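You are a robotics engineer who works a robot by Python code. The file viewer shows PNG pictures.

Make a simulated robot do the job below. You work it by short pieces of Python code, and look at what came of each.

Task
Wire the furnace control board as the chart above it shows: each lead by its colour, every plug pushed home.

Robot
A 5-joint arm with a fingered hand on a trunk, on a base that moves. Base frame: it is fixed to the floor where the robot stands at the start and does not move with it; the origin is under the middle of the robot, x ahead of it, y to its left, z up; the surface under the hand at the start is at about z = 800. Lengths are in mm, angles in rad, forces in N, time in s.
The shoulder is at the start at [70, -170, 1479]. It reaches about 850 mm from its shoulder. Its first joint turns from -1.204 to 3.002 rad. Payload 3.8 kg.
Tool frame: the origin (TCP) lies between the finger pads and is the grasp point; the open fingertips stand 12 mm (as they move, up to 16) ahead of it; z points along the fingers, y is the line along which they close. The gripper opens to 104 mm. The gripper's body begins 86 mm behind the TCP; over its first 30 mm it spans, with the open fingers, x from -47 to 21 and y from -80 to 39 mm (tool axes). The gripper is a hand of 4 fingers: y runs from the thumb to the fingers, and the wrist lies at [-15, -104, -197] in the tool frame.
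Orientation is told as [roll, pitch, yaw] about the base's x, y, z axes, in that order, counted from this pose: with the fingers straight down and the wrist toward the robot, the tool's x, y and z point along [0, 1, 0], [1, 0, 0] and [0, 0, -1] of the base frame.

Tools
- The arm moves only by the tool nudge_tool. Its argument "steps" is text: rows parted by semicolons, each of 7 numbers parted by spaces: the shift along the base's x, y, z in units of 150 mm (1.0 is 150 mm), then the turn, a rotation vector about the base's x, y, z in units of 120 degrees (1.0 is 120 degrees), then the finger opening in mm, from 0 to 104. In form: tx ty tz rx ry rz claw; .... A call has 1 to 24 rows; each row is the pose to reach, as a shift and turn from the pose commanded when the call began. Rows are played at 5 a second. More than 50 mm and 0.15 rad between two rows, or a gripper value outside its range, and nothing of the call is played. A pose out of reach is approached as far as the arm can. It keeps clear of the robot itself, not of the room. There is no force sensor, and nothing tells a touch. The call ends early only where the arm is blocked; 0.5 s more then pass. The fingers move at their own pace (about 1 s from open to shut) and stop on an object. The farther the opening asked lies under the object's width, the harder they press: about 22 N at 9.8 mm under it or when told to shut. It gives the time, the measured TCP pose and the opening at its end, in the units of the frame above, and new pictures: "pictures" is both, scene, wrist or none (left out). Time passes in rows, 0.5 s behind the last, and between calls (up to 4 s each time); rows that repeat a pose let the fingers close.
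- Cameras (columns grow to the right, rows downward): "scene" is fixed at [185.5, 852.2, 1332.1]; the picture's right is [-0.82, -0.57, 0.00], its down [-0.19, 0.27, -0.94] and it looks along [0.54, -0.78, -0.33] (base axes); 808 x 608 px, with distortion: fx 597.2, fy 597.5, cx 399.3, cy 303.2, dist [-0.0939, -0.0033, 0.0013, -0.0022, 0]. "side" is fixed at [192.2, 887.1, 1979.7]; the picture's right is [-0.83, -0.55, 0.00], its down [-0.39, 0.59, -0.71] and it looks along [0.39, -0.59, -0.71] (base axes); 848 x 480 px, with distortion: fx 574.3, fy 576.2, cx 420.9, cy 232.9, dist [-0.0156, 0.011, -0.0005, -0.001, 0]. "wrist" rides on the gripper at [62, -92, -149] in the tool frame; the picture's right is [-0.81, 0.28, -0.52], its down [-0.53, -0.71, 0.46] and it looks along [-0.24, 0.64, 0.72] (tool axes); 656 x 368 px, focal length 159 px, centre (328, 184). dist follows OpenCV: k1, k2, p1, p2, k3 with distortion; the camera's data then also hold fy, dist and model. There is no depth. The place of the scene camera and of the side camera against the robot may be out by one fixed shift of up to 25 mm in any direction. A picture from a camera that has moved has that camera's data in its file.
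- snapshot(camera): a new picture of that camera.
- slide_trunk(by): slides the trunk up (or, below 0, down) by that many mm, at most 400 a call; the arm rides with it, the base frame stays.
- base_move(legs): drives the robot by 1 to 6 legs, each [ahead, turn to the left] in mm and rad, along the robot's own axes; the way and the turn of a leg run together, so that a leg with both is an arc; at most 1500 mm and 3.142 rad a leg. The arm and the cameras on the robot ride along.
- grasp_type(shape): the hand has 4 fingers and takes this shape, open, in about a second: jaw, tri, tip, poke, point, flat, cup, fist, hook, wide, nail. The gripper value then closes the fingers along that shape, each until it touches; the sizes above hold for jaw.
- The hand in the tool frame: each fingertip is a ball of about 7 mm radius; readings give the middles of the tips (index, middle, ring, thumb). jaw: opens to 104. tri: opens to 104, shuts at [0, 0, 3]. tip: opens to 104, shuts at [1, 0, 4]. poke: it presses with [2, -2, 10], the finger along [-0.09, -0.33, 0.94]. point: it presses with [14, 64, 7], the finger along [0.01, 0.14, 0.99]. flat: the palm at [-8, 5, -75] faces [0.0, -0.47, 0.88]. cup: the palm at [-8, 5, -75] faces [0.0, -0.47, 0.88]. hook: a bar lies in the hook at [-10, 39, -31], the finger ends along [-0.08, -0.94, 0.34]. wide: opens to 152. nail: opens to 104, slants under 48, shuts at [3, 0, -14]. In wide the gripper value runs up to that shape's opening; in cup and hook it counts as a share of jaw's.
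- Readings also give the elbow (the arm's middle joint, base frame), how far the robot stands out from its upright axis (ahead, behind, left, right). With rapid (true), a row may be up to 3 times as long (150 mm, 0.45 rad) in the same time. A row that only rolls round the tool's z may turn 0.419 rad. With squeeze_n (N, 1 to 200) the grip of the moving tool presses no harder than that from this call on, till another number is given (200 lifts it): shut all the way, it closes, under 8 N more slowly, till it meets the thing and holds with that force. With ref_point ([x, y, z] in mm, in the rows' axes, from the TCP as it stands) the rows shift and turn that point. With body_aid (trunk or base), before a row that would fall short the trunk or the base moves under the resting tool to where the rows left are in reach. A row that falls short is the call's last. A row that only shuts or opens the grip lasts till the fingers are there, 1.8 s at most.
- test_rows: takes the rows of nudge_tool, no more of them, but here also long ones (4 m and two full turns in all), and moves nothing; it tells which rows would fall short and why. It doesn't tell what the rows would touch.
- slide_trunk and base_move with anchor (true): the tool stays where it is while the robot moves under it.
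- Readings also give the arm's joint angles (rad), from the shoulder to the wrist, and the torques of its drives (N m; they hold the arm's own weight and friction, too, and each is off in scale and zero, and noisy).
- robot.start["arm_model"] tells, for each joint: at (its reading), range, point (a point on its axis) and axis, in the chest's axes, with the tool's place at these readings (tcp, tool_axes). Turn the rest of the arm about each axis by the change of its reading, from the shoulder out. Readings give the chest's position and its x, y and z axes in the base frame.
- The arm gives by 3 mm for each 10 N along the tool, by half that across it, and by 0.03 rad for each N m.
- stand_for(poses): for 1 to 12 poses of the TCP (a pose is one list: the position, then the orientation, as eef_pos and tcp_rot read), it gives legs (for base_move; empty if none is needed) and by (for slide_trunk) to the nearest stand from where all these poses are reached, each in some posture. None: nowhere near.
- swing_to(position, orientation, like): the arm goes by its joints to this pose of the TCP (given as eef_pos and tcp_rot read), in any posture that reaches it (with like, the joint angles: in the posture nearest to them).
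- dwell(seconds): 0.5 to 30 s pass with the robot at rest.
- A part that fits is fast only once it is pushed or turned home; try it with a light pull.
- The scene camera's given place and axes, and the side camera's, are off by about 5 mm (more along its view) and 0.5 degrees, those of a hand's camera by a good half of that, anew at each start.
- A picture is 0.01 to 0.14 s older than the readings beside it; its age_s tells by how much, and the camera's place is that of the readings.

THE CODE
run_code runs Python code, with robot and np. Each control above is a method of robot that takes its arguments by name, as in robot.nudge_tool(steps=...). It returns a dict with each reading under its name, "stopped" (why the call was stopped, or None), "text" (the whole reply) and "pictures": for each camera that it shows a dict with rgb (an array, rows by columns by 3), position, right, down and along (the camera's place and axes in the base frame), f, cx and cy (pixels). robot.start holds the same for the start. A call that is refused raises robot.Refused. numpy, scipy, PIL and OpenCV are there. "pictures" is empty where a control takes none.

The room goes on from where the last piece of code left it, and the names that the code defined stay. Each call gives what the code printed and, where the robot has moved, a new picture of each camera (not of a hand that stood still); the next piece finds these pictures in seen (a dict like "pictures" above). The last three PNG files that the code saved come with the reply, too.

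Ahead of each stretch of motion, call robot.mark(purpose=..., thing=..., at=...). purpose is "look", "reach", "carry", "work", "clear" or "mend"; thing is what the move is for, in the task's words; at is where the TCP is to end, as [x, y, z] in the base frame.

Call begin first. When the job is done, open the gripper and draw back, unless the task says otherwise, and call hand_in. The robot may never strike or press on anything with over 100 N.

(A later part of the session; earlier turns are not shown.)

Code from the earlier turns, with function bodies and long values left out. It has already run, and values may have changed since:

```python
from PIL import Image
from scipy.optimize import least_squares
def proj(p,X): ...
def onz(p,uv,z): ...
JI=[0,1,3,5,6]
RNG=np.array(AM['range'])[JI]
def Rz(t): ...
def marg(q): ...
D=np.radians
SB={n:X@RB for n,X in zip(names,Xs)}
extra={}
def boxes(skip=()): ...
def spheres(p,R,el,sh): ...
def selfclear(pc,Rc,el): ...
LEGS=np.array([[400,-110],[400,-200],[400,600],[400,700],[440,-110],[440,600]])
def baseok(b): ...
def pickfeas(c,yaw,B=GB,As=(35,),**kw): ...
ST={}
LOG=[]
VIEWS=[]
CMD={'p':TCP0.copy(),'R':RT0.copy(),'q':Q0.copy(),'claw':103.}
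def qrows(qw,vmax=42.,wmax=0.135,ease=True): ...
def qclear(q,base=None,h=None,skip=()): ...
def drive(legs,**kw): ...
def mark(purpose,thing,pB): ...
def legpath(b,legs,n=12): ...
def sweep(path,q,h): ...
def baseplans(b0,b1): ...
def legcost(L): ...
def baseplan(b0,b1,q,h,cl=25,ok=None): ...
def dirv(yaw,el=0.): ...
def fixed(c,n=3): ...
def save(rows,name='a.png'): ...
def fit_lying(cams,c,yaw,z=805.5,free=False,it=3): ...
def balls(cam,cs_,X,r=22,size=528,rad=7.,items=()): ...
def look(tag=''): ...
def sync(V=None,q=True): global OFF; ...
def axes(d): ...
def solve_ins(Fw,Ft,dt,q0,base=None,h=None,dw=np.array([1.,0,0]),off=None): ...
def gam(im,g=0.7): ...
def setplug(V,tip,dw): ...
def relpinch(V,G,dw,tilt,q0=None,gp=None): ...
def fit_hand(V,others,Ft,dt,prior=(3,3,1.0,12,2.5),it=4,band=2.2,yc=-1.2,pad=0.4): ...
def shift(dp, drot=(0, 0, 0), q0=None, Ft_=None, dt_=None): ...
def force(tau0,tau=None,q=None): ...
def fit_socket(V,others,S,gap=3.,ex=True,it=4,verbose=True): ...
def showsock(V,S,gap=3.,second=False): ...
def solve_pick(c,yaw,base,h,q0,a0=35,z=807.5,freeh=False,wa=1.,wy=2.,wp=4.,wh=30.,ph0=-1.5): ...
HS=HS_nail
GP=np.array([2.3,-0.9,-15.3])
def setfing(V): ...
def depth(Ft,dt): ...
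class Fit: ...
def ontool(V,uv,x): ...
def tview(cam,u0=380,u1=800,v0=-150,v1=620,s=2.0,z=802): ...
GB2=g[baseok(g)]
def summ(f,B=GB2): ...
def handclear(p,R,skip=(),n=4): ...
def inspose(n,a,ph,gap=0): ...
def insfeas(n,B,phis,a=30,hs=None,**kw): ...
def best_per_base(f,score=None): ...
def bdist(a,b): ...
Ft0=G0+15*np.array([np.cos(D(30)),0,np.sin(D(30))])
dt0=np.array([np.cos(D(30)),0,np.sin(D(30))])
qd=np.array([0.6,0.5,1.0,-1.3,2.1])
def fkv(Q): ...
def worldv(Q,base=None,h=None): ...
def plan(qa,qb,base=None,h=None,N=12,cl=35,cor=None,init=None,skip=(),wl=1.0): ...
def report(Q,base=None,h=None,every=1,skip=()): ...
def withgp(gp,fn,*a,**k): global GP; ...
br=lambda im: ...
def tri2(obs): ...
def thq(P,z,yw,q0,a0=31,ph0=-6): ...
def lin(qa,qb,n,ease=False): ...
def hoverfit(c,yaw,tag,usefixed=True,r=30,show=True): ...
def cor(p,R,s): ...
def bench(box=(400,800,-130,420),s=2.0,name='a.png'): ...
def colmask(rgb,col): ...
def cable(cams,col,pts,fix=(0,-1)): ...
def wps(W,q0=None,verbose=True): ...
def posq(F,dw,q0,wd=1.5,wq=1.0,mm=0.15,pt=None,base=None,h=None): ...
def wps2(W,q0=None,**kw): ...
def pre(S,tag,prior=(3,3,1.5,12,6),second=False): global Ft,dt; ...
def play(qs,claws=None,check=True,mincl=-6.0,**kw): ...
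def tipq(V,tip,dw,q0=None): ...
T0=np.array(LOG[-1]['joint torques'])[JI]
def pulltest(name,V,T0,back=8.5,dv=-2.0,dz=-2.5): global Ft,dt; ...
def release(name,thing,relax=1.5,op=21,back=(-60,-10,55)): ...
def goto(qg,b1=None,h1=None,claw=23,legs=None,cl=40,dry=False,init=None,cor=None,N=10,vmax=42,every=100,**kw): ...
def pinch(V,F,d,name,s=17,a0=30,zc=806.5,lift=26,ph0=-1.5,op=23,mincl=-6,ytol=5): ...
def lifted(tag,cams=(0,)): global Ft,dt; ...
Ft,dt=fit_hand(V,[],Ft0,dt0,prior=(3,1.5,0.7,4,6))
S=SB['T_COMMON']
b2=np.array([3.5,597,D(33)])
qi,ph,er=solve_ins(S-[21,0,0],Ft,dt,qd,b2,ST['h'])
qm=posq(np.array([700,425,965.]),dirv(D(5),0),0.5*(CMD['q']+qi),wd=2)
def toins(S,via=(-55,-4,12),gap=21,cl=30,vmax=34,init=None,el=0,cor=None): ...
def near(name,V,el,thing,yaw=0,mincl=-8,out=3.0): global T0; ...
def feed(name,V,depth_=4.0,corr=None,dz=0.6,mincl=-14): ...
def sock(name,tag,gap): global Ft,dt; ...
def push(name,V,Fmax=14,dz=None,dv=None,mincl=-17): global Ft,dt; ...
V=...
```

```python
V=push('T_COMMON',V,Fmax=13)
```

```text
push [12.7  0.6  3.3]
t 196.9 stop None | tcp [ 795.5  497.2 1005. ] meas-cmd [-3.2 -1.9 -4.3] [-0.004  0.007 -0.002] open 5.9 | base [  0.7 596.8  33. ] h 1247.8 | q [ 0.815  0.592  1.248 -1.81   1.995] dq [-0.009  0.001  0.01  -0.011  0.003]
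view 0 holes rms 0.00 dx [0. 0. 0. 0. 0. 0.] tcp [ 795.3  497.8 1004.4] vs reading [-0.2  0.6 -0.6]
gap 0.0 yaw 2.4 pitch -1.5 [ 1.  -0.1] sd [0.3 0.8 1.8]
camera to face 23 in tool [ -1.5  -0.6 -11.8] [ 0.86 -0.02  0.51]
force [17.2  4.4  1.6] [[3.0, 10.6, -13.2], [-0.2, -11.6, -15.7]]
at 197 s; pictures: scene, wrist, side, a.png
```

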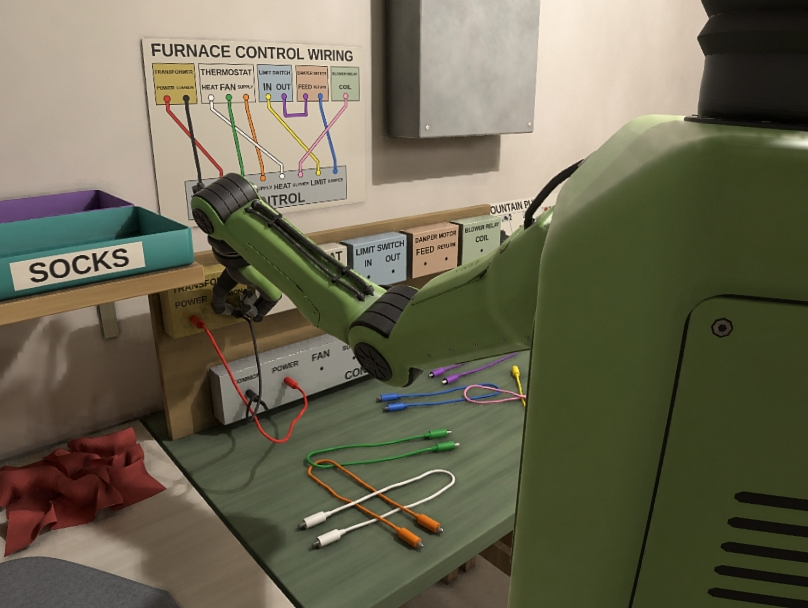

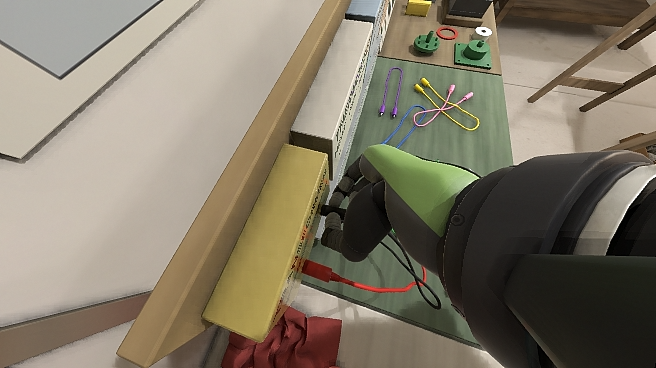

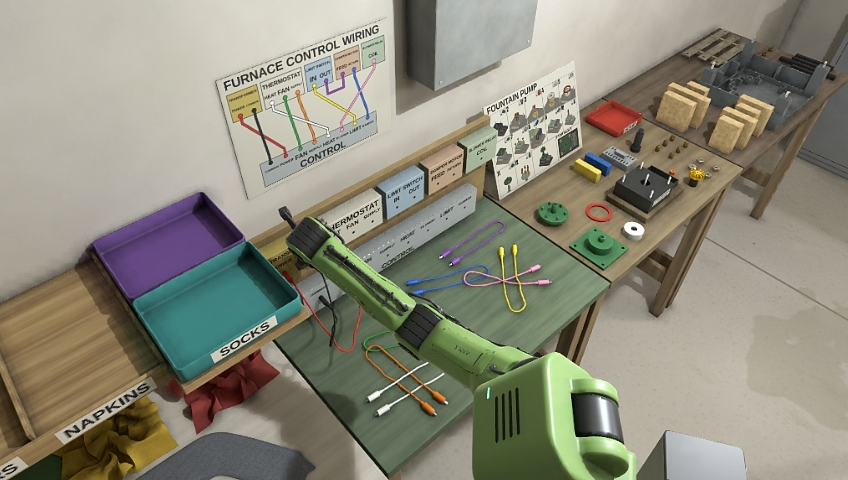

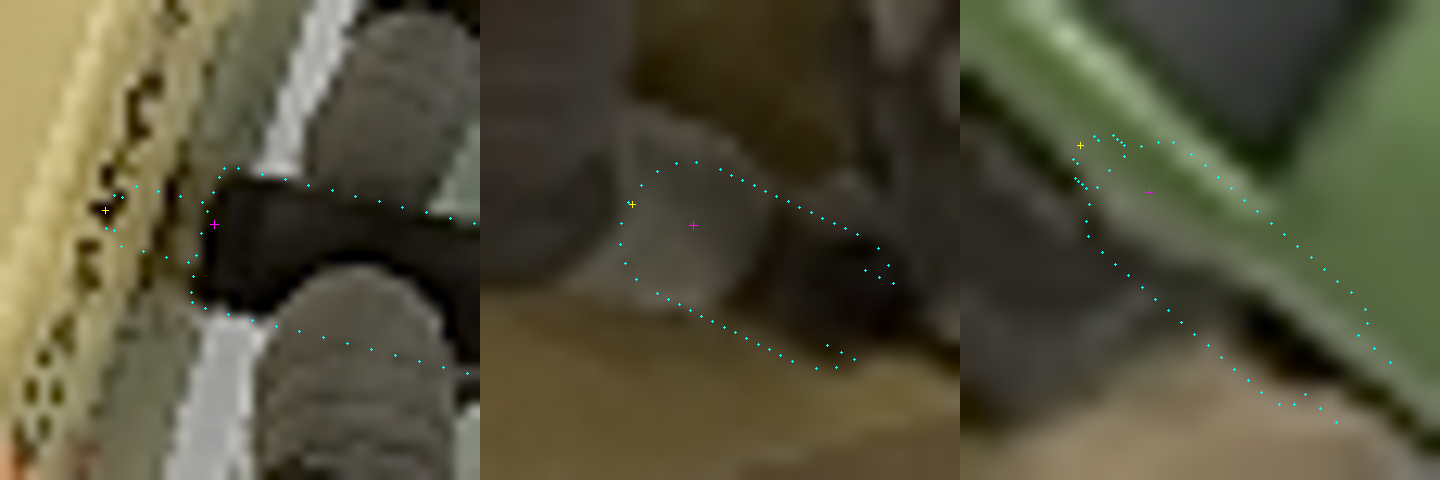

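```python
def finish(name,V,thing,back=(-60,-25,55),op=21):
    mark('work',thing+': light pull',ST['p']-[2,0,0])
    V2,f,gap=pulltest(name,V,T0,back=(V['f'][0]+3.5)*0.5,dv=-0.08*V['f'][0],dz=-0.16*V['f'][0])
    if gap<1.6 and f[0]<-1.5: return release(name,thing,back=back,op=op)
    print('NOT RELEASED'); return V2
V=finish('T_COMMON',V,'black lead plug in TRANSFORMER COMMON',back=(-60,-50,35))
```

```text
t 198.0 stop None | tcp [ 793.   496.4 1003.9] meas-cmd [ 1.3 -1.3  1.1] [0.002 0.005 0.   ] open 5.8 | base [  4.5 596.3  33. ] h 1246.5 | q [ 0.789  0.597  1.292 -1.831  1.998] dq [ 0.004  0.001 -0.007 -0.001 -0.003]
view 0 holes rms 0.00 dx [0. 0. 0. 0. 0. 0.] tcp [ 792.   497.  1003.6] vs reading [-1.   0.6 -0.3]
gap 0.4 yaw -1.5 pitch 0.8 [ 0.4 -0.2] sd [0.2 0.7 1.7]
pull force [-4.7  0.2 -0.1]
t 200.5 stop None | tcp [ 733.2  440.8 1035.9] meas-cmd [ 0.1 -2.6 -1.2] [-0.002 -0.006 -0.006] open 20.3 | base [  4.1 596.   33. ] h 1247.7 | q [ 0.417  0.806  1.817 -1.854  2.035] dq [-0.007  0.006 -0.001  0.006  0.008]
view 5 holes rms 0.26 dx [-0.402 -0.354 -0.563  0.001  0.001 -0.   ] tcp [ 732.   440.2 1036.1] vs reading [-1.2 -0.6  0.2]
gap 0.0 yaw 1.1 pitch 2.3 [-0.1 -0.4] sd [0.2 0.4 0.9]
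camera to face 130 in tool [ 33.5 -42.   61.3] [0.79 0.15 0.59]
at 200 s; pictures: scene, wrist, side, a.png
```

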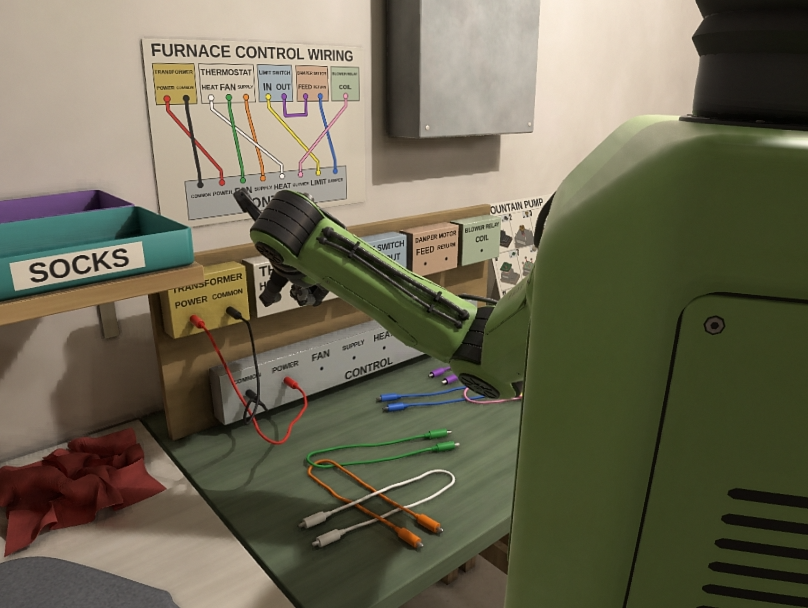

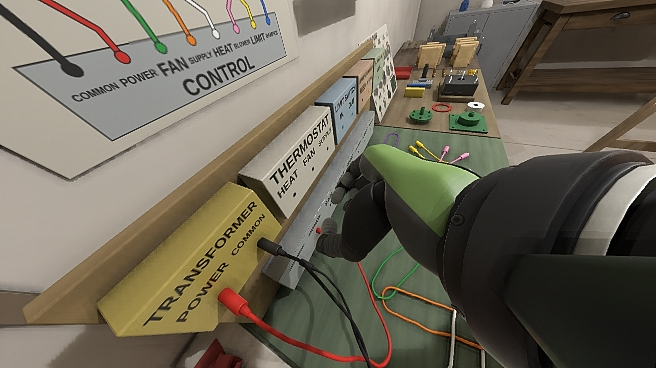

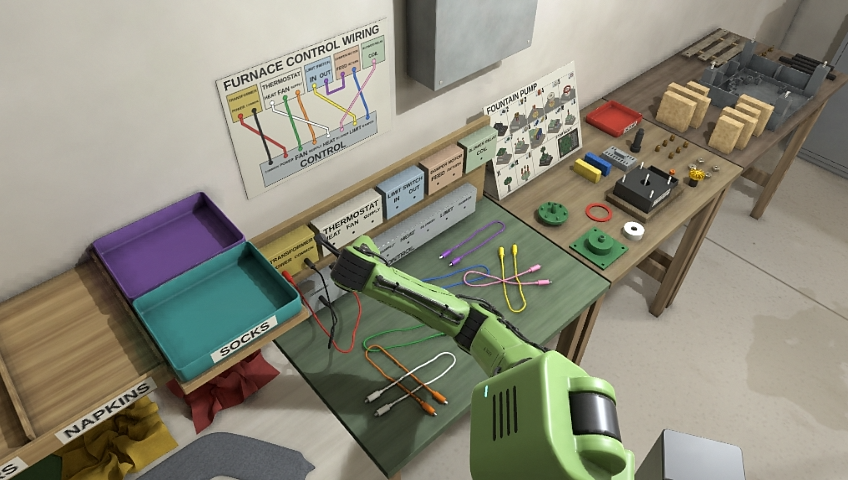

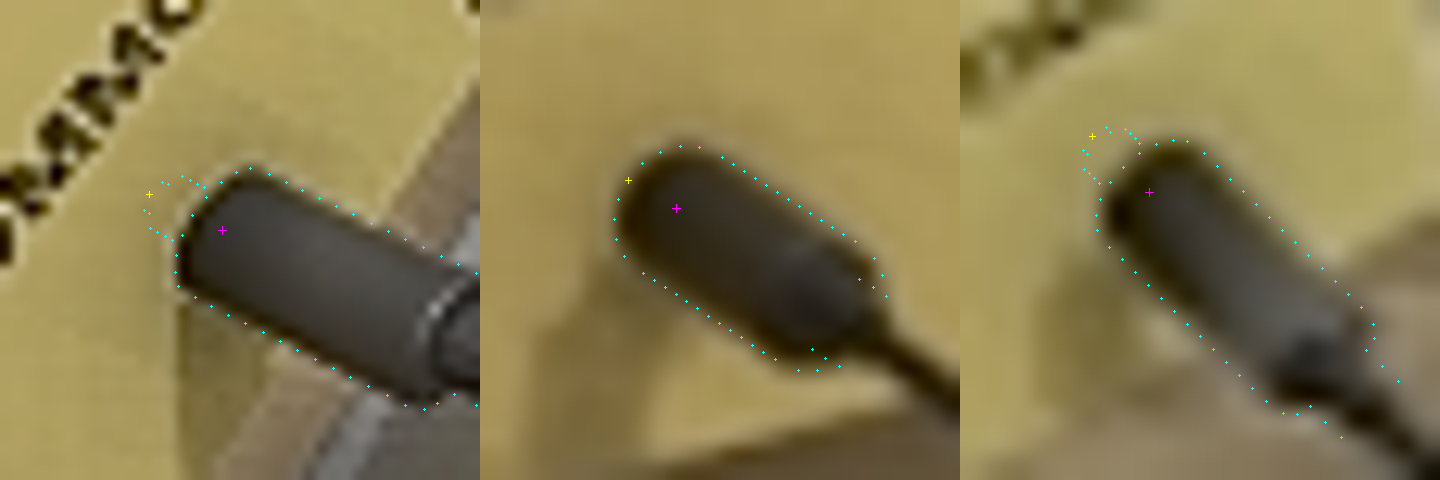

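```python
extra['loopL']=(600,803,455,560,840,960); extra['loopL2']=(680,803,485,560,960,1020); extra['loopL3']=(690,803,402,455,850,875)
fs=[fixed('scene',5),fixed('side',5)]
FB={}
for n,c in (('blue1',[726,240,805.5]),('blue2',[690.6,253,805.5])):
    FB[n]=fit_lying(fs[:1],np.array(c),D(64)); F,d=FB[n]; print(n,(F-13.75*d).round(1),np.degrees(np.arctan2(d[1],d[0])).round())
k=(GB2[:,1]<500)&(GB2[:,2]>D(-46))&(GB2[:,2]<D(61))&(GB2[:,0]>-110)&(GB2[:,0]<130); GB3=GB2[k]; print(len(GB3))
F,d=FB['blue2']; G=F-17*d; yb=np.arctan2(d[1],d[0])
fb=np.vstack([pickfeas(G,yb+D(dy),GB3,As=(30,),cl=-2,brs=(0,)) for dy in(-2,2)])
fi=insfeas('C_DAMPER',GB3,(20,26,32,38),cl=-5,brs=(0,))
ft=insfeas('D_RETURN',GB3,(20,26,32,38),cl=-5,brs=(0,))
A,Bi,Ct=best_per_base(fb),best_per_base(fi),best_per_base(ft)
com=[i for i in A if i in Bi and i in Ct]; print(len(A),len(Bi),len(Ct),len(com))
summ(fb,GB3)
for i in sorted(com,key=lambda i:-min(A[i][0],Bi[i][0],Ct[i][0]))[:14]:
    print((GB3[i]*[1,1,57.3]).round(),'pick h',A[i][1][1],A[i][1][4:9].round(2),'| ins h',Bi[i][1][1],Bi[i][1][4:10].round(2),'| up',Ct[i][1][[1,9]])
```

```text
blue1 [726.6 239.7 805.5] 62.0
blue2 [690.1 253.6 805.5] 67.0
5852
1051 1159 1241 222
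down psi -15.0 n 352 u -100.0 125.0 v 275.0 400.0 h 1020.0 1425.0 best [-25. 375.] 1065.0 [ 0.81 -0.2   1.21 -1.24  0.54]
down psi 0.0 n 1232 u -100.0 125.0 v 225.0 350.0 h 1020.0 1470.0 best [-100.  300.] 1200.0 [ 0.94 -0.02  0.49 -0.63  0.72]
down psi 15.0 n 1379 u -100.0 125.0 v 175.0 350.0 h 1020.0 1485.0 best [125. 325.] 1335.0 [-0.07  0.26  1.57 -0.71  1.1 ]
down psi 30.0 n 1725 u -100.0 125.0 v 100.0 475.0 h 1050.0 1485.0 best [100. 400.] 1425.0 [-0.19  0.54  1.1  -0.22  1.52]
down psi 45.0 n 2322 u -100.0 125.0 v 0.0 475.0 h 1065.0 1485.0 best [  0. 200.] 1305.0 [-0.07  0.66  1.41 -0.78  1.73]
down psi 60.0 n 1482 u -100.0 125.0 v -75.0 475.0 h 1050.0 1455.0 best [-25. 125.] 1305.0 [-0.04  0.71  1.29 -0.79  1.87]
[ 25. 150.  35.] pick h 1170.0 [ 0.27  0.32  1.72 -1.25  1.19] | ins h 1380.0 [ 0.47  0.58  0.72 -0.99  2.22 20.  ] | up [1470.   20.]
[  0. 125.  35.] pick h 1155.0 [ 0.39  0.27  1.62 -1.25  1.14] | ins h 1320.0 [ 0.55  0.6   0.83 -1.16  2.18 20.  ] | up [1440.   20.]
[  0. 175.  30.] pick h 1185.0 [ 0.35  0.26  1.57 -1.14  1.09] | ins h 1320.0 [ 0.63  0.57  0.72 -1.08  2.08 20.  ] | up [1440.   20.]
[-50. 100.  35.] pick h 1110.0 [ 0.6   0.26  1.43 -1.27  1.08] | ins h 1230.0 [ 0.82  0.59  0.7  -1.27  2.05 20.  ] | up [1380.   26.]
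[ 25. 175.  30.] pick h 1170.0 [ 0.3   0.26  1.7  -1.23  1.09] | ins h 1350.0 [ 0.51  0.56  0.8  -1.07  2.14 20.  ] | up [1470.   20.]
[  0. 225.  25.] pick h 1155.0 [ 0.38  0.25  1.64 -1.24  1.06] | ins h 1290.0 [ 0.7   0.57  0.72 -1.1   1.97 20.  ] | up [1410.   20.]
[ 50. 175.  30.] pick h 1170.0 [ 0.24  0.24  1.8  -1.27  1.1 ] | ins h 1380.0 [ 0.42  0.54  0.85 -1.04  2.19 20.  ] | up [1470.   20.]
[-25. 150.  30.] pick h 1125.0 [ 0.51  0.23  1.54 -1.28  1.04] | ins h 1260.0 [ 0.74  0.56  0.76 -1.22  2.03 20.  ] | up [1410.   26.]
[-50. 150.  30.] pick h 1110.0 [ 0.59  0.25  1.45 -1.26  1.02] | ins h 1170.0 [ 0.9   0.59  0.78 -1.37  1.94 20.  ] | up [1350.   26.]
[-75.  75.  40.] pick h 1095.0 [ 0.66  0.35  1.34 -1.26  1.14] | ins h 1170.0 [ 0.91  0.68  0.69 -1.36  2.03 20.  ] | up [1320.   26.]
[ 75. 225.  25.] pick h 1200.0 [ 0.14  0.22  1.82 -1.18  1.05] | ins h 1410.0 [ 0.43  0.51  0.74 -0.9   2.11 20.  ] | up [1470.   20.]
[ 50. 225.  25.] pick h 1230.0 [ 0.19  0.22  1.65 -1.05  1.04] | ins h 1380.0 [ 0.52  0.52  0.71 -0.94  2.07 20.  ] | up [1470.   20.]
[-50. 225.  25.] pick h 1215.0 [ 0.48  0.24  1.25 -0.95  1.04] | ins h 1140.0 [ 1.02  0.6   0.66 -1.32  1.8  20.  ] | up [1290.   26.]
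[-50.  75.  40.] pick h 1125.0 [ 0.56  0.33  1.42 -1.24  1.17] | ins h 1230.0 [ 0.73  0.66  0.79 -1.32  2.13 20.  ] | up [1410.   26.]
at 200 s; pictures: none, as the robot has not moved
```

```python
def standopt(picks,ins,b0,h0,qp0=None,qi0=None,bref=None,wb=1/150,sameh=True,mm=0.2,umax=60):
    # picks: [(G,yaw)], ins: [(name,phi,tol)]
    np_,ni=len(picks),len(ins); qp0=[0.3,0.3,1.6,-1.2,1.1] if qp0 is None else qp0; qi0=[0.6,0.55,0.9,-1.3,2.1] if qi0 is None else qi0
    bref=ST['base'] if bref is None else bref; n=np_+ni
    def f(x):
        b=x[:3]*[100,100,1]; Q=x[4:4+5*n].reshape(n,5); p,R,el=fkv(Q); Rb=Rz(b[2]); hh=x[3]*100+(0 if sameh else np.r_[np.zeros(np_),np.full(ni,x[-1]*100)])*np.ones(n)
        o=np.c_[np.tile(b[:2],(n,1)),hh*np.ones(n)]; p=p@Rb.T+o; R=Rb@R; r=[]; f.o=[]
        for i,(G,yw) in enumerate(picks):
            y=R[i][:,1]; ph=-np.arcsin(y[2]); w=np.arctan2(y[0],-y[1]); d=dirv(w,0); a=np.arctan2(d@R[i][:,2],d@R[i][:,0]); e=np.degrees([a,(w-yw+np.pi)%(2*np.pi)-np.pi,ph]); f.o.append(e.round(1))
            r+=[p[i]+R[i]@GP-[G[0],G[1],806.5],(e-[30,0,-1.5])*[2,1,3]]
        for j,(nm,phi,tol) in enumerate(ins):
            i=np_+j; ph=np.degrees(np.arctan2(-R[i][2,1],-R[i][1,1])); f.o.append(round(ph,1))
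            r+=[p[i]+R[i]@Ft0-SB[nm],(R[i]@dt0-[1,0,0])*150,[(ph-phi)/tol]]
        lo=RNG[:,0]+mm; lo[2]=0.55; r+=[np.maximum(lo-Q,0).ravel()*40,np.maximum(Q-(RNG[:,1]-mm),0).ravel()*40]
        r+=[(b[:2]-bref[:2])*wb,[(b[2]-bref[2])*330*wb,max(b[0]-umax,0)/10,max(358-np.linalg.norm(b[:2]-LEGS,axis=1).min(),0)/2,np.maximum(1040-hh,0).max()/5,np.maximum(hh-1470,0).max()/5]]
        elw=el@Rb.T+o; r+=[np.maximum(895-elw[:,2],0)*(elw[:,0]>290)/5]
        if not sameh: r+=[[x[-1]*0.6]]
        f.Q=Q; f.h=hh; return np.concatenate(r)
    x0=np.r_[np.array(b0)/[100,100,1],h0/100,np.tile(qp0,np_),np.tile(qi0,ni)]
    s=least_squares(f,x0 if sameh else np.r_[x0,0],max_nfev=150); f(s.x); b=s.x[:3]*[100,100,1]; hh=np.broadcast_to(f.h,(n,))
    print('cost %.1f'%s.cost,'base',(b*[1,1,57.3]).round(),'h',np.unique(np.round(hh)))
    for i in range(n): print('  ',f.Q[i].round(2),f.o[i],qclear(f.Q[i],b,hh[i])[0])
    return b,hh,f.Q
P=[(FB[n][0]-17*FB[n][1],np.arctan2(FB[n][1][1],FB[n][1][0])) for n in('blue2','blue1')]
b1,hh,Qs=standopt(P,[('C_DAMPER',30,4),('D_RETURN',28,6)],[0,200,D(25)],1250)
```

```text
cost 4.4 base [ 24. 319.   1.] h [1165.]
   [ 0.46 -0.11  1.48 -1.13  0.61] [29.7 -1.1 -1.5] (1.3, 15, 'table')
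   [ 0.56 -0.07  1.31 -1.05  0.67] [30.2  1.1 -1.4] (1.0, 15, 'table')
   [ 1.11  0.28  0.55 -1.22  1.64] 27.6 (-1.9, 30, 'upper')
   [ 1.25  0.23  0.81 -1.63  1.68] 31.7 (9.2, 0, 'upper')
at 200 s; pictures: none, as the robot has not moved
```

```python
def hoverq(G,yw,b,h,q0,dz=42,side=20,a0=30):
    d=dirv(yw,0); left=np.array([-d[1],d[0],0]); q,_,e,er=solve_pick(G+left*side-3*d,yw,b,h,q0,a0=a0,z=806.5+dz); print('hover',q.round(2),e,er,qclear(q,b,h)); return q
h1=float(hh[0]); G,yb=P[0]
qh=hoverq(G,yb,b1,h1,Qs[0])
pl=sorted(baseplans(ST['base'],b1),key=legcost)
for L in pl[:14]:
    path=legpath(ST['base'],L); c,tp_=sweep(path,qh,ST['h']); print(np.round(L,2).tolist(),round(legcost(L)),'ok',baseok(path).all(),'umin',path[:,0].min().round(),'clear',c.min().round(),tp_.min(0).round(),tp_.max(0).round())
```

```text
hover [ 0.45 -0.13  1.65 -1.29  0.59] [30.   0.  -1.5] 0.0 ((43.1, 15, 'table'), 129)
[[0.0, 1.05], [-278.09, 0.04], [0.0, -1.65]] 1529 ok True umin 4.0 clear -9.0 [ 30. 260. 917.] [ 675. 1246.  917.]
[[0.0, 1.13], [-278.27, -0.13], [0.0, -1.56]] 1532 ok True umin 4.0 clear -10.0 [-19. 260. 917.] [ 675. 1246.  917.]
[[0.0, 0.96], [-278.61, 0.22], [0.0, -1.74]] 1538 ok True umin 3.0 clear -9.0 [-26. 260. 917.] [ 674. 1241.  917.]
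[[0.0, 1.22], [-279.16, -0.31], [0.0, -1.48]] 1547 ok True umin 4.0 clear -9.0 [-76. 260. 917.] [ 675. 1247.  917.]
[[0.0, 0.87], [-279.85, 0.39], [0.0, -1.83]] 1559 ok True umin -1.0 clear -9.0 [-83. 260. 917.] [ 674. 1230.  917.]
[[0.0, 1.31], [-280.77, -0.48], [0.0, -1.39]] 1573 ok True umin 4.0 clear -9.0 [-132.  260.  917.] [ 675. 1247.  917.]
[[0.0, 0.79], [-281.82, 0.57], [0.0, -1.91]] 1589 ok True umin -7.0 clear -9.0 [-138.  260.  917.] [ 674. 1215.  917.]
[[0.0, 1.4], [-283.11, -0.66], [0.0, -1.3]] 1607 ok True umin 4.0 clear -9.0 [-187.  260.  917.] [ 675. 1246.  917.]
[[0.0, 0.7], [-284.53, 0.74], [0.0, -2.0]] 1626 ok True umin -13.0 clear -9.0 [-193.  260.  917.] [ 673. 1195.  917.]
[[0.0, 1.48], [-286.21, -0.83], [0.0, -1.22]] 1647 ok True umin 4.0 clear -9.0 [-240.  260.  917.] [ 675. 1247.  917.]
[[0.0, 0.61], [-288.02, 0.92], [0.0, -2.09]] 1668 ok True umin -19.0 clear -9.0 [-245.  260.  917.] [ 673. 1171.  917.]
[[0.0, 1.57], [-290.11, -1.0], [0.0, -1.13]] 1691 ok True umin 4.0 clear -9.0 [-292.  260.  917.] [ 675. 1246.  917.]
[[0.0, 0.52], [-292.32, 1.09], [0.0, -2.18]] 1714 ok True umin -25.0 clear -9.0 [-296.  260.  917.] [ 673. 1152.  917.]
[[0.0, 1.66], [-294.85, -1.18], [0.0, -1.04]] 1739 ok True umin 4.0 clear -9.0 [-341.  260.  917.] [ 675. 1247.  917.]
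at 200 s; pictures: none, as the robot has not moved
```

```python
qt=hoverq(G+[-40,0,0],yb,b1,h1,Qs[0],dz=110)
r=baseplan(ST['base'],b1,qt,ST['h'],cl=40); print(np.round(r[0],2),r[1])
rows=goto(qt,legs=r[0],h1=h1,dry=True,every=3,cl=50)
```

```text
hover [ 0.45 -0.15  1.92 -1.55  0.59] [31.4  0.4 -1.5] 0.0 ((55.8, 37, 'table'), 128)
Traceback (most recent call last):
  File "code138", line 3, in <module>
    r=baseplan(ST['base'],b1,qt,ST['h'],cl=40); print(np.round(r[0],2),r[1])
                                                               ~^^^
TypeError: 'NoneType' object is not subscriptable
at 200 s; pictures: none, as the robot has not moved
```

```python
p_,R_,el_,sh_,_=worldv(qt[None]); print(p_,qclear(qt))
n=0
for L in pl:
    path=legpath(ST['base'],L)
    if L[0][1]>0 and abs(L[0][0])<1: continue
    if not baseok(path).all() or path[:,0].min()<-330: continue
    c,tp_=sweep(path,qt,ST['h']); print(np.round(L,2).tolist(),round(legcost(L)),'umin',path[:,0].min().round(),'clear',c.min().round(),c[1:].min().round(),tp_.min(0).round(),tp_.max(0).round()); n+=1
    if n>10: break
```

```text
[[549.814 870.832 984.742]] ((23.3, 27, 'shelf'), 128)
[[-600.0, 1.56], [347.15, -2.12]] 1812 umin -171.0 clear 23.0 38.0 [-380.  261.  985.] [633. 959. 985.]
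[[-550.0, 1.68], [280.41, -2.25]] 1815 umin -145.0 clear 23.0 37.0 [-405.  261.  985.] [633. 983. 985.]
[[0.0, -2.09], [278.09, 0.04], [0.0, 1.49]] 1821 umin 4.0 clear 4.0 4.0 [ -31. -292.  985.] [633. 871. 985.]
[[0.0, -2.01], [278.27, -0.13], [0.0, 1.58]] 1825 umin 4.0 clear 3.0 3.0 [ -38. -292.  985.] [633. 871. 985.]
[[-500.0, 1.8], [213.86, -2.36]] 1826 umin -122.0 clear 23.0 36.0 [-429.  261.  985.] [ 633. 1005.  985.]
[[0.0, -2.18], [278.61, 0.22], [0.0, 1.4]] 1831 umin 3.0 clear 6.0 6.0 [ -84. -291.  985.] [633. 871. 985.]
[[0.0, -1.92], [279.16, -0.31], [0.0, 1.66]] 1840 umin 4.0 clear 2.0 2.0 [ -90. -292.  985.] [633. 871. 985.]
[[-450.0, 1.91], [147.43, -2.47]] 1845 umin -103.0 clear 23.0 34.0 [-453.  261.  985.] [ 633. 1027.  985.]
[[0.0, -2.27], [279.85, 0.39], [0.0, 1.32]] 1851 umin -1.0 clear 6.0 6.0 [-136. -285.  985.] [633. 871. 985.]
[[0.0, -1.83], [280.77, -0.48], [0.0, 1.75]] 1865 umin 4.0 clear 2.0 2.0 [-142. -292.  985.] [633. 871. 985.]
[[-400.0, 2.02], [81.04, -2.58]] 1871 umin -86.0 clear 23.0 33.0 [-475.  261.  985.] [ 633. 1050.  985.]
at 200 s; pictures: none, as the robot has not moved
```

```python
r=baseplan(ST['base'],b1,CMD['q'],ST['h'],cl=30); print(np.round(r[0],2),r[1]); c,tp_=sweep(r[2],CMD['q'],ST['h']); print(tp_[::4].round().tolist())
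```

```text
Traceback (most recent call last):
  File "code140", line 2, in <module>
    r=baseplan(ST['base'],b1,CMD['q'],ST['h'],cl=30); print(np.round(r[0],2),r[1]); c,tp_=sweep(r[2],CMD['q'],ST['h']); print(tp_[::4].round().tolist())
                                                                     ~^^^
TypeError: 'NoneType' object is not subscriptable
at 200 s; pictures: none, as the robot has not moved
```

```python
def baseplan(b0,b1,q,h,cl=25,ok=None,umin=-200):
    for L in sorted(baseplans(b0,b1),key=legcost):
        if any(abs(a)>1500 or abs(t)>3.1 for a,t in L): continue
        path=legpath(b0,L,30)
        if not baseok(path[1:]).all() or path[:,0].min()<umin: continue
        c,tp_=sweep(path,q,h); need=np.minimum(cl,np.minimum(c[0]-2+0.15*np.linalg.norm(tp_-tp_[0],axis=1),c[-1]-2+0.15*np.linalg.norm(tp_-tp_[-1],axis=1)))
        if (c>=need).all() and (ok is None or ok(tp_)): return L,c.min(),path
    return None
print(qclear(CMD['q']))
r=baseplan(ST['base'],b1,CMD['q'],ST['h'],cl=30); print(np.round(r[0],2),r[1]); c,tp_=sweep(r[2],CMD['q'],ST['h']); print(np.c_[tp_,c][::8].round().tolist())
```

```text
((29.7, 5, 'loopL2'), 231)
[[  0.    -2.09]
 [278.09   0.04]
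 [  0.     1.49]] 29.67982599749444
[[734.0, 440.0, 1037.0, 30.0], [540.0, 77.0, 1037.0, 225.0], [184.0, -128.0, 1037.0, 253.0], [-227.0, -113.0, 1037.0, 576.0], [-493.0, 22.0, 1037.0, 631.0], [-482.0, -58.0, 1037.0, 632.0], [-470.0, -137.0, 1037.0, 627.0], [-458.0, -217.0, 1037.0, 621.0], [-328.0, -339.0, 1037.0, 596.0], [-46.0, -424.0, 1037.0, 420.0], [247.0, -393.0, 1037.0, 201.0], [505.0, -252.0, 1037.0, 158.0]]
at 200 s; pictures: none, as the robot has not moved
```

```python
vv={v['tag']:v for v in VIEWS}
for tag,pts in (('hover black2',[(422,133),(462,133),(520,150)]),('hover black1',[(30,215),(70,160)]),('released C_COMMON',[(535,123),(600,135)])):
    print(tag,[onz(vv[tag]['cam'],p,0)[0][:2].round().tolist() for p in pts])
print([onz(fs[1],p,0)[0][:2].round().tolist() for p in((847,479),(847,300),(760,479))])
```

```text
hover black2 [[-1137.0, -489.0], [-1460.0, -202.0], [-1503.0, 303.0]]
hover black1 [[-1817.0, 547.0], [-2347.0, 1175.0]]
released C_COMMON [[-668.0, -1272.0], [-1147.0, -1269.0]]
[[-423.0, -750.0], [-113.0, -1585.0], [-221.0, -524.0]]
at 200 s; pictures: none, as the robot has not moved
```

```python
mark('reach','blue lead, first plug',G)
drive(r[0])
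b=ST['base'].copy()
def fixh(picks,ins,qp0,qi0,b=None,h0=None):
    b=ST['base'] if b is None else b; best=None
    for h in np.arange(1020,1486,5.):
        if h0 is not None and abs(h-h0)>90: continue
        c=0;o=[]
        for G_,yw in picks:
            q,_,e,er=solve_pick(G_,yw,b,h,np.array(qp0),a0=30,z=806.5); c+=((e[0]-30)*2)**2+e[1]**2+((e[2]+1.5)*3)**2+(er*20)**2; o.append((e.tolist(),round(marg(q),2)))
        for nm,phi,tol in ins:
            q,ph,er=solve_ins(SB[nm],Ft0,dt0,np.array(qi0),b,h); c+=((ph-phi)/tol)**2+(er*5)**2+(max(0.15-marg(q),0)*40)**2+(max(0.45-q[2],0)*20)**2; o.append((ph,er,q.round(2).tolist()))
        if best is None or c<best[0]: best=(c,h,o)
    print('h',best[1],'cost %.1f'%best[0],best[2]); return best[1]
h1=fixh(P,[('C_DAMPER',30,4),('D_RETURN',28,6)],Qs[0],Qs[2],h0=1165)
```

```text
t 211.1 stop None | tcp [ 571.6 -194.1 1035.5] meas-cmd [ 2.1  1.3 -1.1] [-0.001  0.003  0.003] open 20.3 | base [ 27.8 317.5   1.6] h 1247.6 | q [ 0.417  0.806  1.817 -1.854  2.032] dq [ 0.     0.     0.     0.    -0.003]
h 1100.0 cost 10.8 [([29.2, -0.2, -1.5], np.float64(0.3)), ([31.3, 0.4, -1.5], np.float64(0.34)), (26.8, 0.0, [1.12, 0.31, 0.76, -1.44, 1.63]), (32.7, 0.0, [1.37, 0.25, 0.78, -1.73, 1.67])]
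at 211 s; pictures: scene, wrist, side
```

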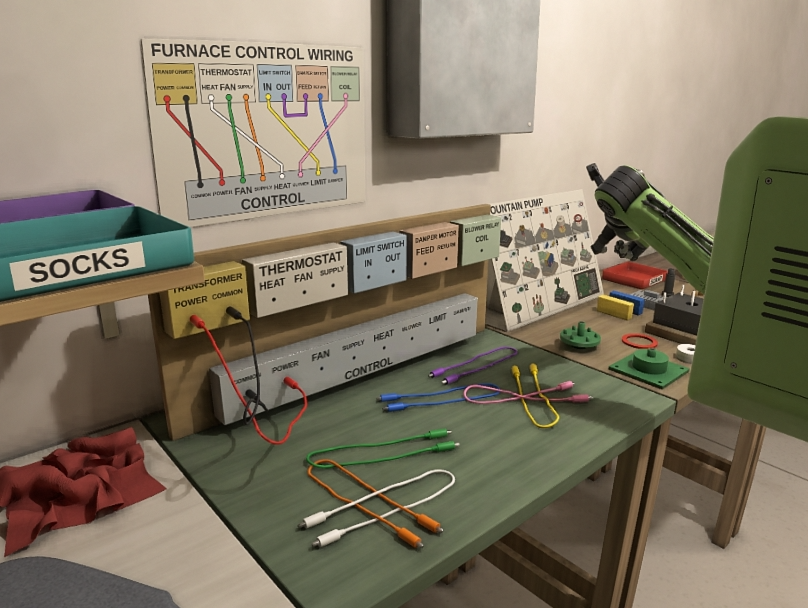

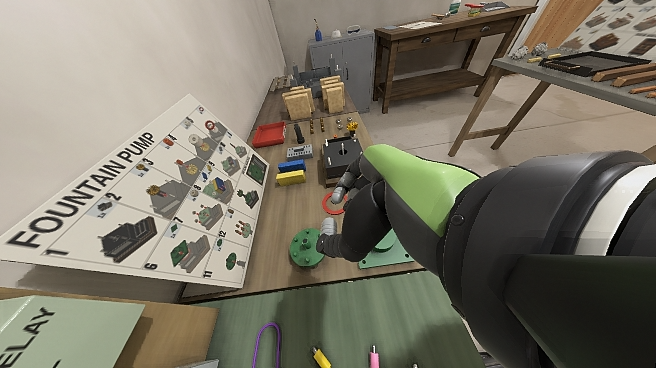

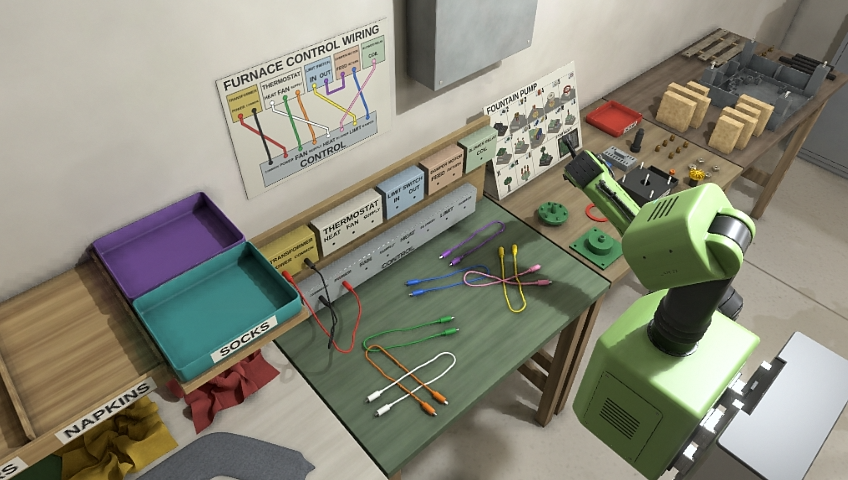

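```python
def armclear(q,b=None,h=None):
    p,R,el,sh,c=worldv(np.array(q)[None],b,h); c_,rad=spheres(p,R,el,sh); B,nm=boxes(); d=np.linalg.norm(np.maximum(np.maximum(B[:,0::2]-c_[0][:,None],c_[0][:,None]-B[:,1::2]),0),axis=-1)-rad[:,None]
    return round(float(d[len(HS):].min())),round(float(selfclear(*c)[0]))
for h in (1100,1130,1160,1190):
    o=[]
    for G_,yw in P:
        q,_,e,er=solve_pick(G_,yw,b,h,Qs[0],a0=30,z=806.5); o.append((e.tolist(),armclear(q,b,h)))
    for nm in ('C_DAMPER','D_RETURN'):
        q,ph,er=solve_ins(SB[nm],Ft0,dt0,Qs[2],b,h); o.append((ph,er,round(q[2],2),armclear(q,b,h)))
    print(h,*o)
fs=[fixed('scene',6),fixed('side',6)]; FS_A=fs
Image.fromarray(gam(tview(fs[1],400,790,-130,300,3.0),0.8)).save('a.png')
```

```text
1100 ([29.2, -0.2, -1.5], (1, 131)) ([31.3, 0.4, -1.5], (-2, 136)) (26.8, 0.0, np.float64(0.76), (121, 209)) (32.7, 0.0, np.float64(0.78), (144, 222))
1130 ([29.0, -0.3, -1.5], (21, 130)) ([31.2, 0.4, -1.5], (20, 134)) (26.6, 0.0, np.float64(0.72), (122, 205)) (31.9, 0.0, np.float64(0.83), (145, 219))
1160 ([28.7, -0.3, -1.5], (41, 130)) ([31.1, 0.3, -1.5], (42, 133)) (26.7, 0.0, np.float64(0.66), (122, 202)) (31.2, 0.0, np.float64(0.87), (146, 214))
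1190 ([28.5, -0.4, -1.5], (60, 130)) ([30.9, 0.3, -1.5], (65, 133)) (26.9, 0.0, np.float64(0.56), (122, 202)) (30.6, 0.0, np.float64(0.88), (148, 209))
at 211 s; pictures: a.png
```

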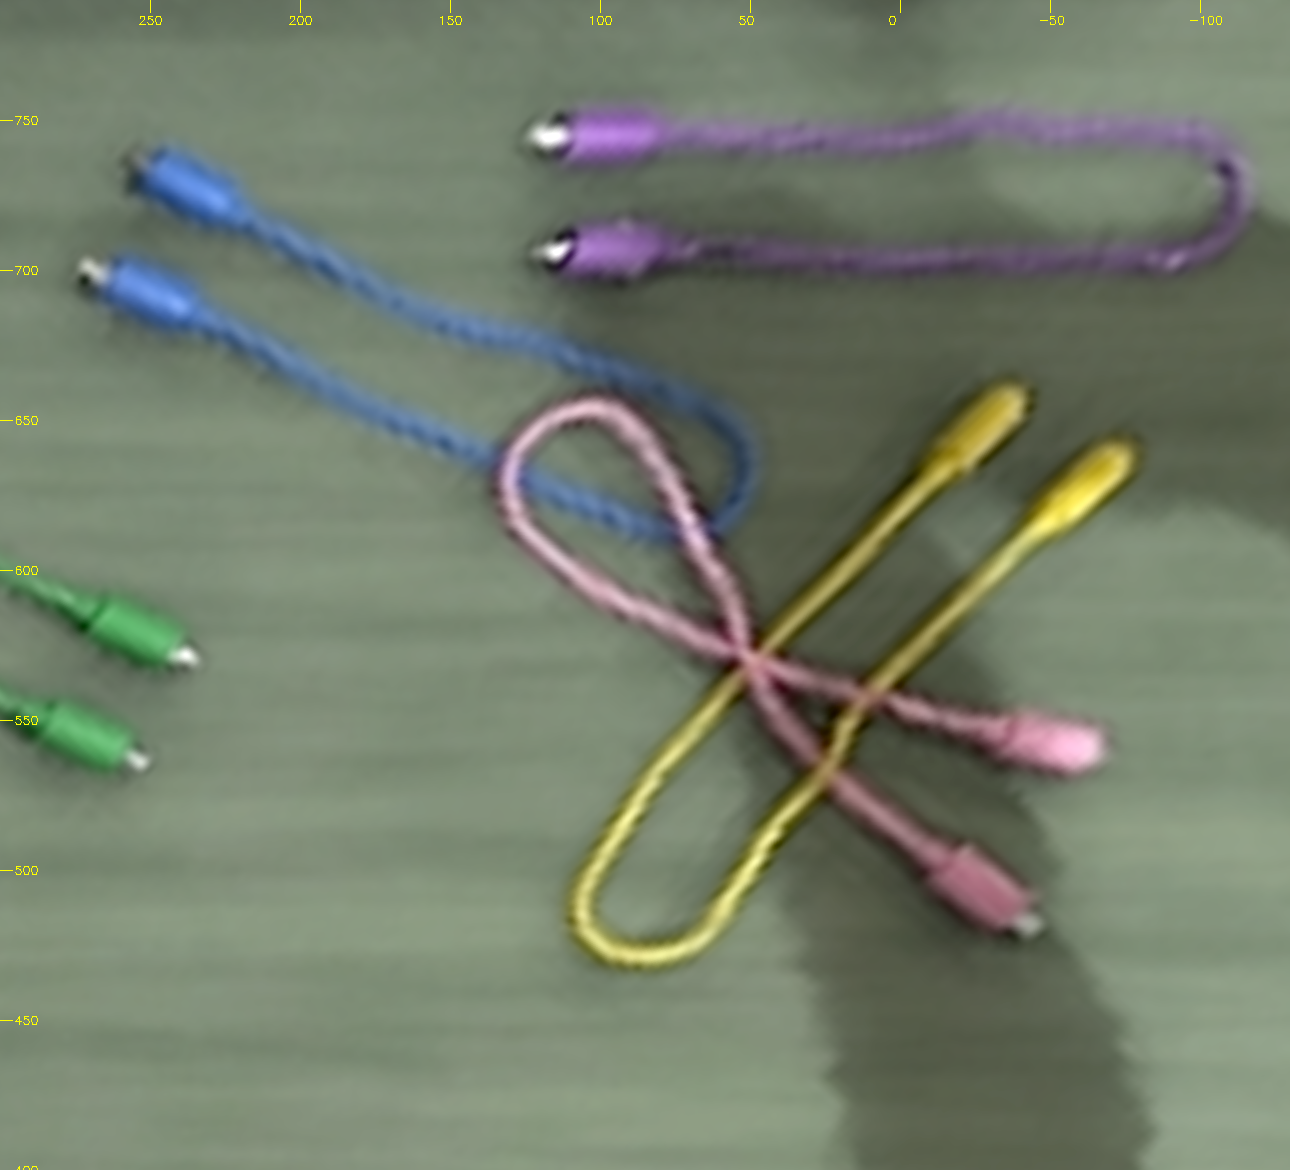

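```python
sync(); h1=1175.
qh=hoverq(G,yb,b,h1,Qs[0],dz=34,side=19)
goto(qh,h1=h1,claw=22,cl=60,squeeze_n=9)
V,F,d=hoverfit(FB['blue2'][0]-13.75*FB['blue2'][1],yb,'hover blue2'); print(ST['tips'][[0,3]])
```

```text
hover [ 0.42 -0.11  1.64 -1.24  0.6 ] [29.7 -0.1 -1.5] 0.0 ((35.4, 15, 'table'), 129)
0 [ 0.42  0.77  1.82 -1.83  1.97] tcp [ 578. -178. 1028.] yaw -18 el 8 elbow [ 235.  -82. 1037.] cl 139 self 226
rows 14 min clear 93.0 self 129 marg 0.17
t 214.3 stop None | tcp [677.5 259.8 898.3] meas-cmd [ 3.7 -0.1 -0.3] [-0.    -0.002  0.   ] open 21.1 | base [ 28.2 317.9   1.5] h 1247.6 | q [ 0.428 -0.112  1.63  -1.237  0.599] dq [ 0.006 -0.001 -0.011  0.007 -0.002]
t 215.7 stop None | tcp [677.9 261.6 826. ] meas-cmd [3.5 1.5 2.7] [ 0.002 -0.003 -0.001] open 21.1 | base [ 28.6 318.2   1.5] h 1172.1 | q [ 0.429 -0.112  1.632 -1.241  0.6  ] dq [ 0.007 -0.001 -0.009  0.003 -0.001]
view 6 holes rms 0.03 dx [ 0.007 -0.648  0.525  0.001 -0.001  0.   ] tcp [676.7 261.5 826.2] vs reading [-1.2 -0.1  0.2]
plug front [696.3 266.1 805.5] yaw 66.0 moved [ 0.6 -0.1 -0.3]
[[  3.4  19.2 -13.5]
 [  1.7 -19.6 -14.8]]
at 216 s; pictures: scene, wrist, side, a.png
```

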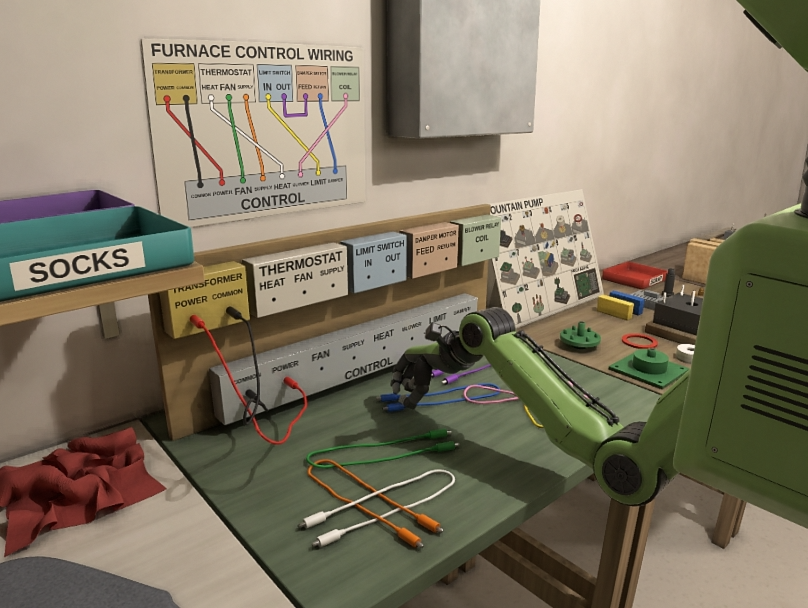

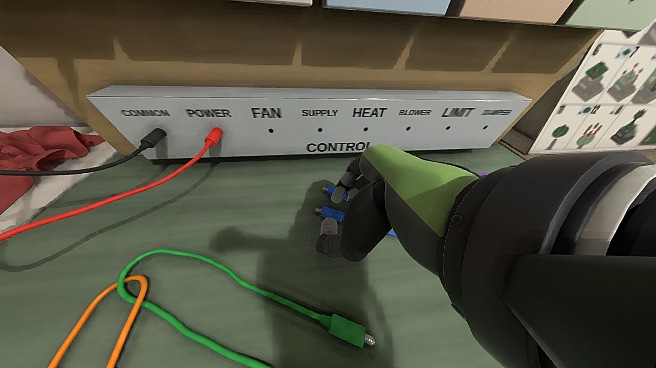

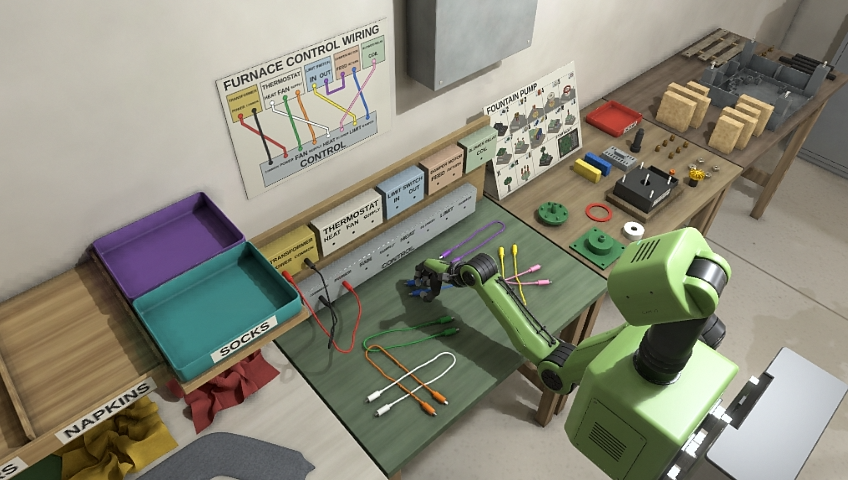

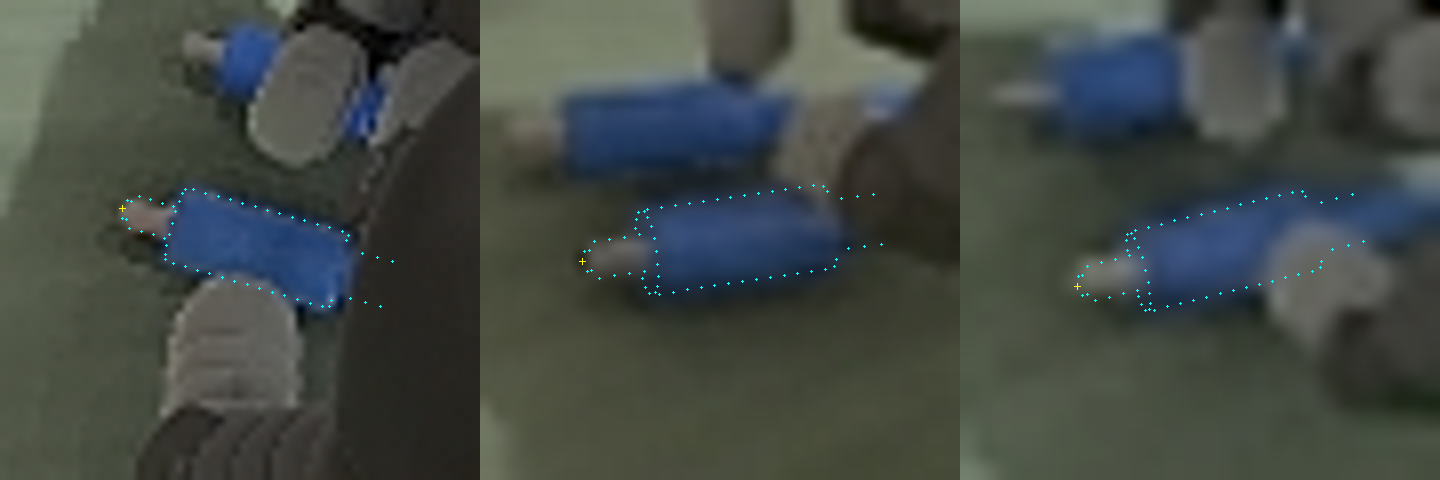

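```python
fs=[fixed('scene',8),fixed('side',8)]
T=V['tp']+V['tips'][[0,3]]@V['tR'].T
br=lambda im:np.clip((im/255.)**0.5*255,0,255).astype(np.uint8)
cand=[V['tp']+V['tR']@np.array(x) for x in([4,33,-20],[9,42,-44])]
save([[br(balls(c,np.vstack([T,cand]),T[0],r=r_,size=640)) for c,r_ in zip([V['cam']]+fs,(32,24,18))]])
print([np.round(proj(c,T[0])[0]) for c in [V['cam']]+fs])
```

```text
[array([336., 196.]), array([395., 388.]), array([417., 283.])]
at 216 s; pictures: a.png
```

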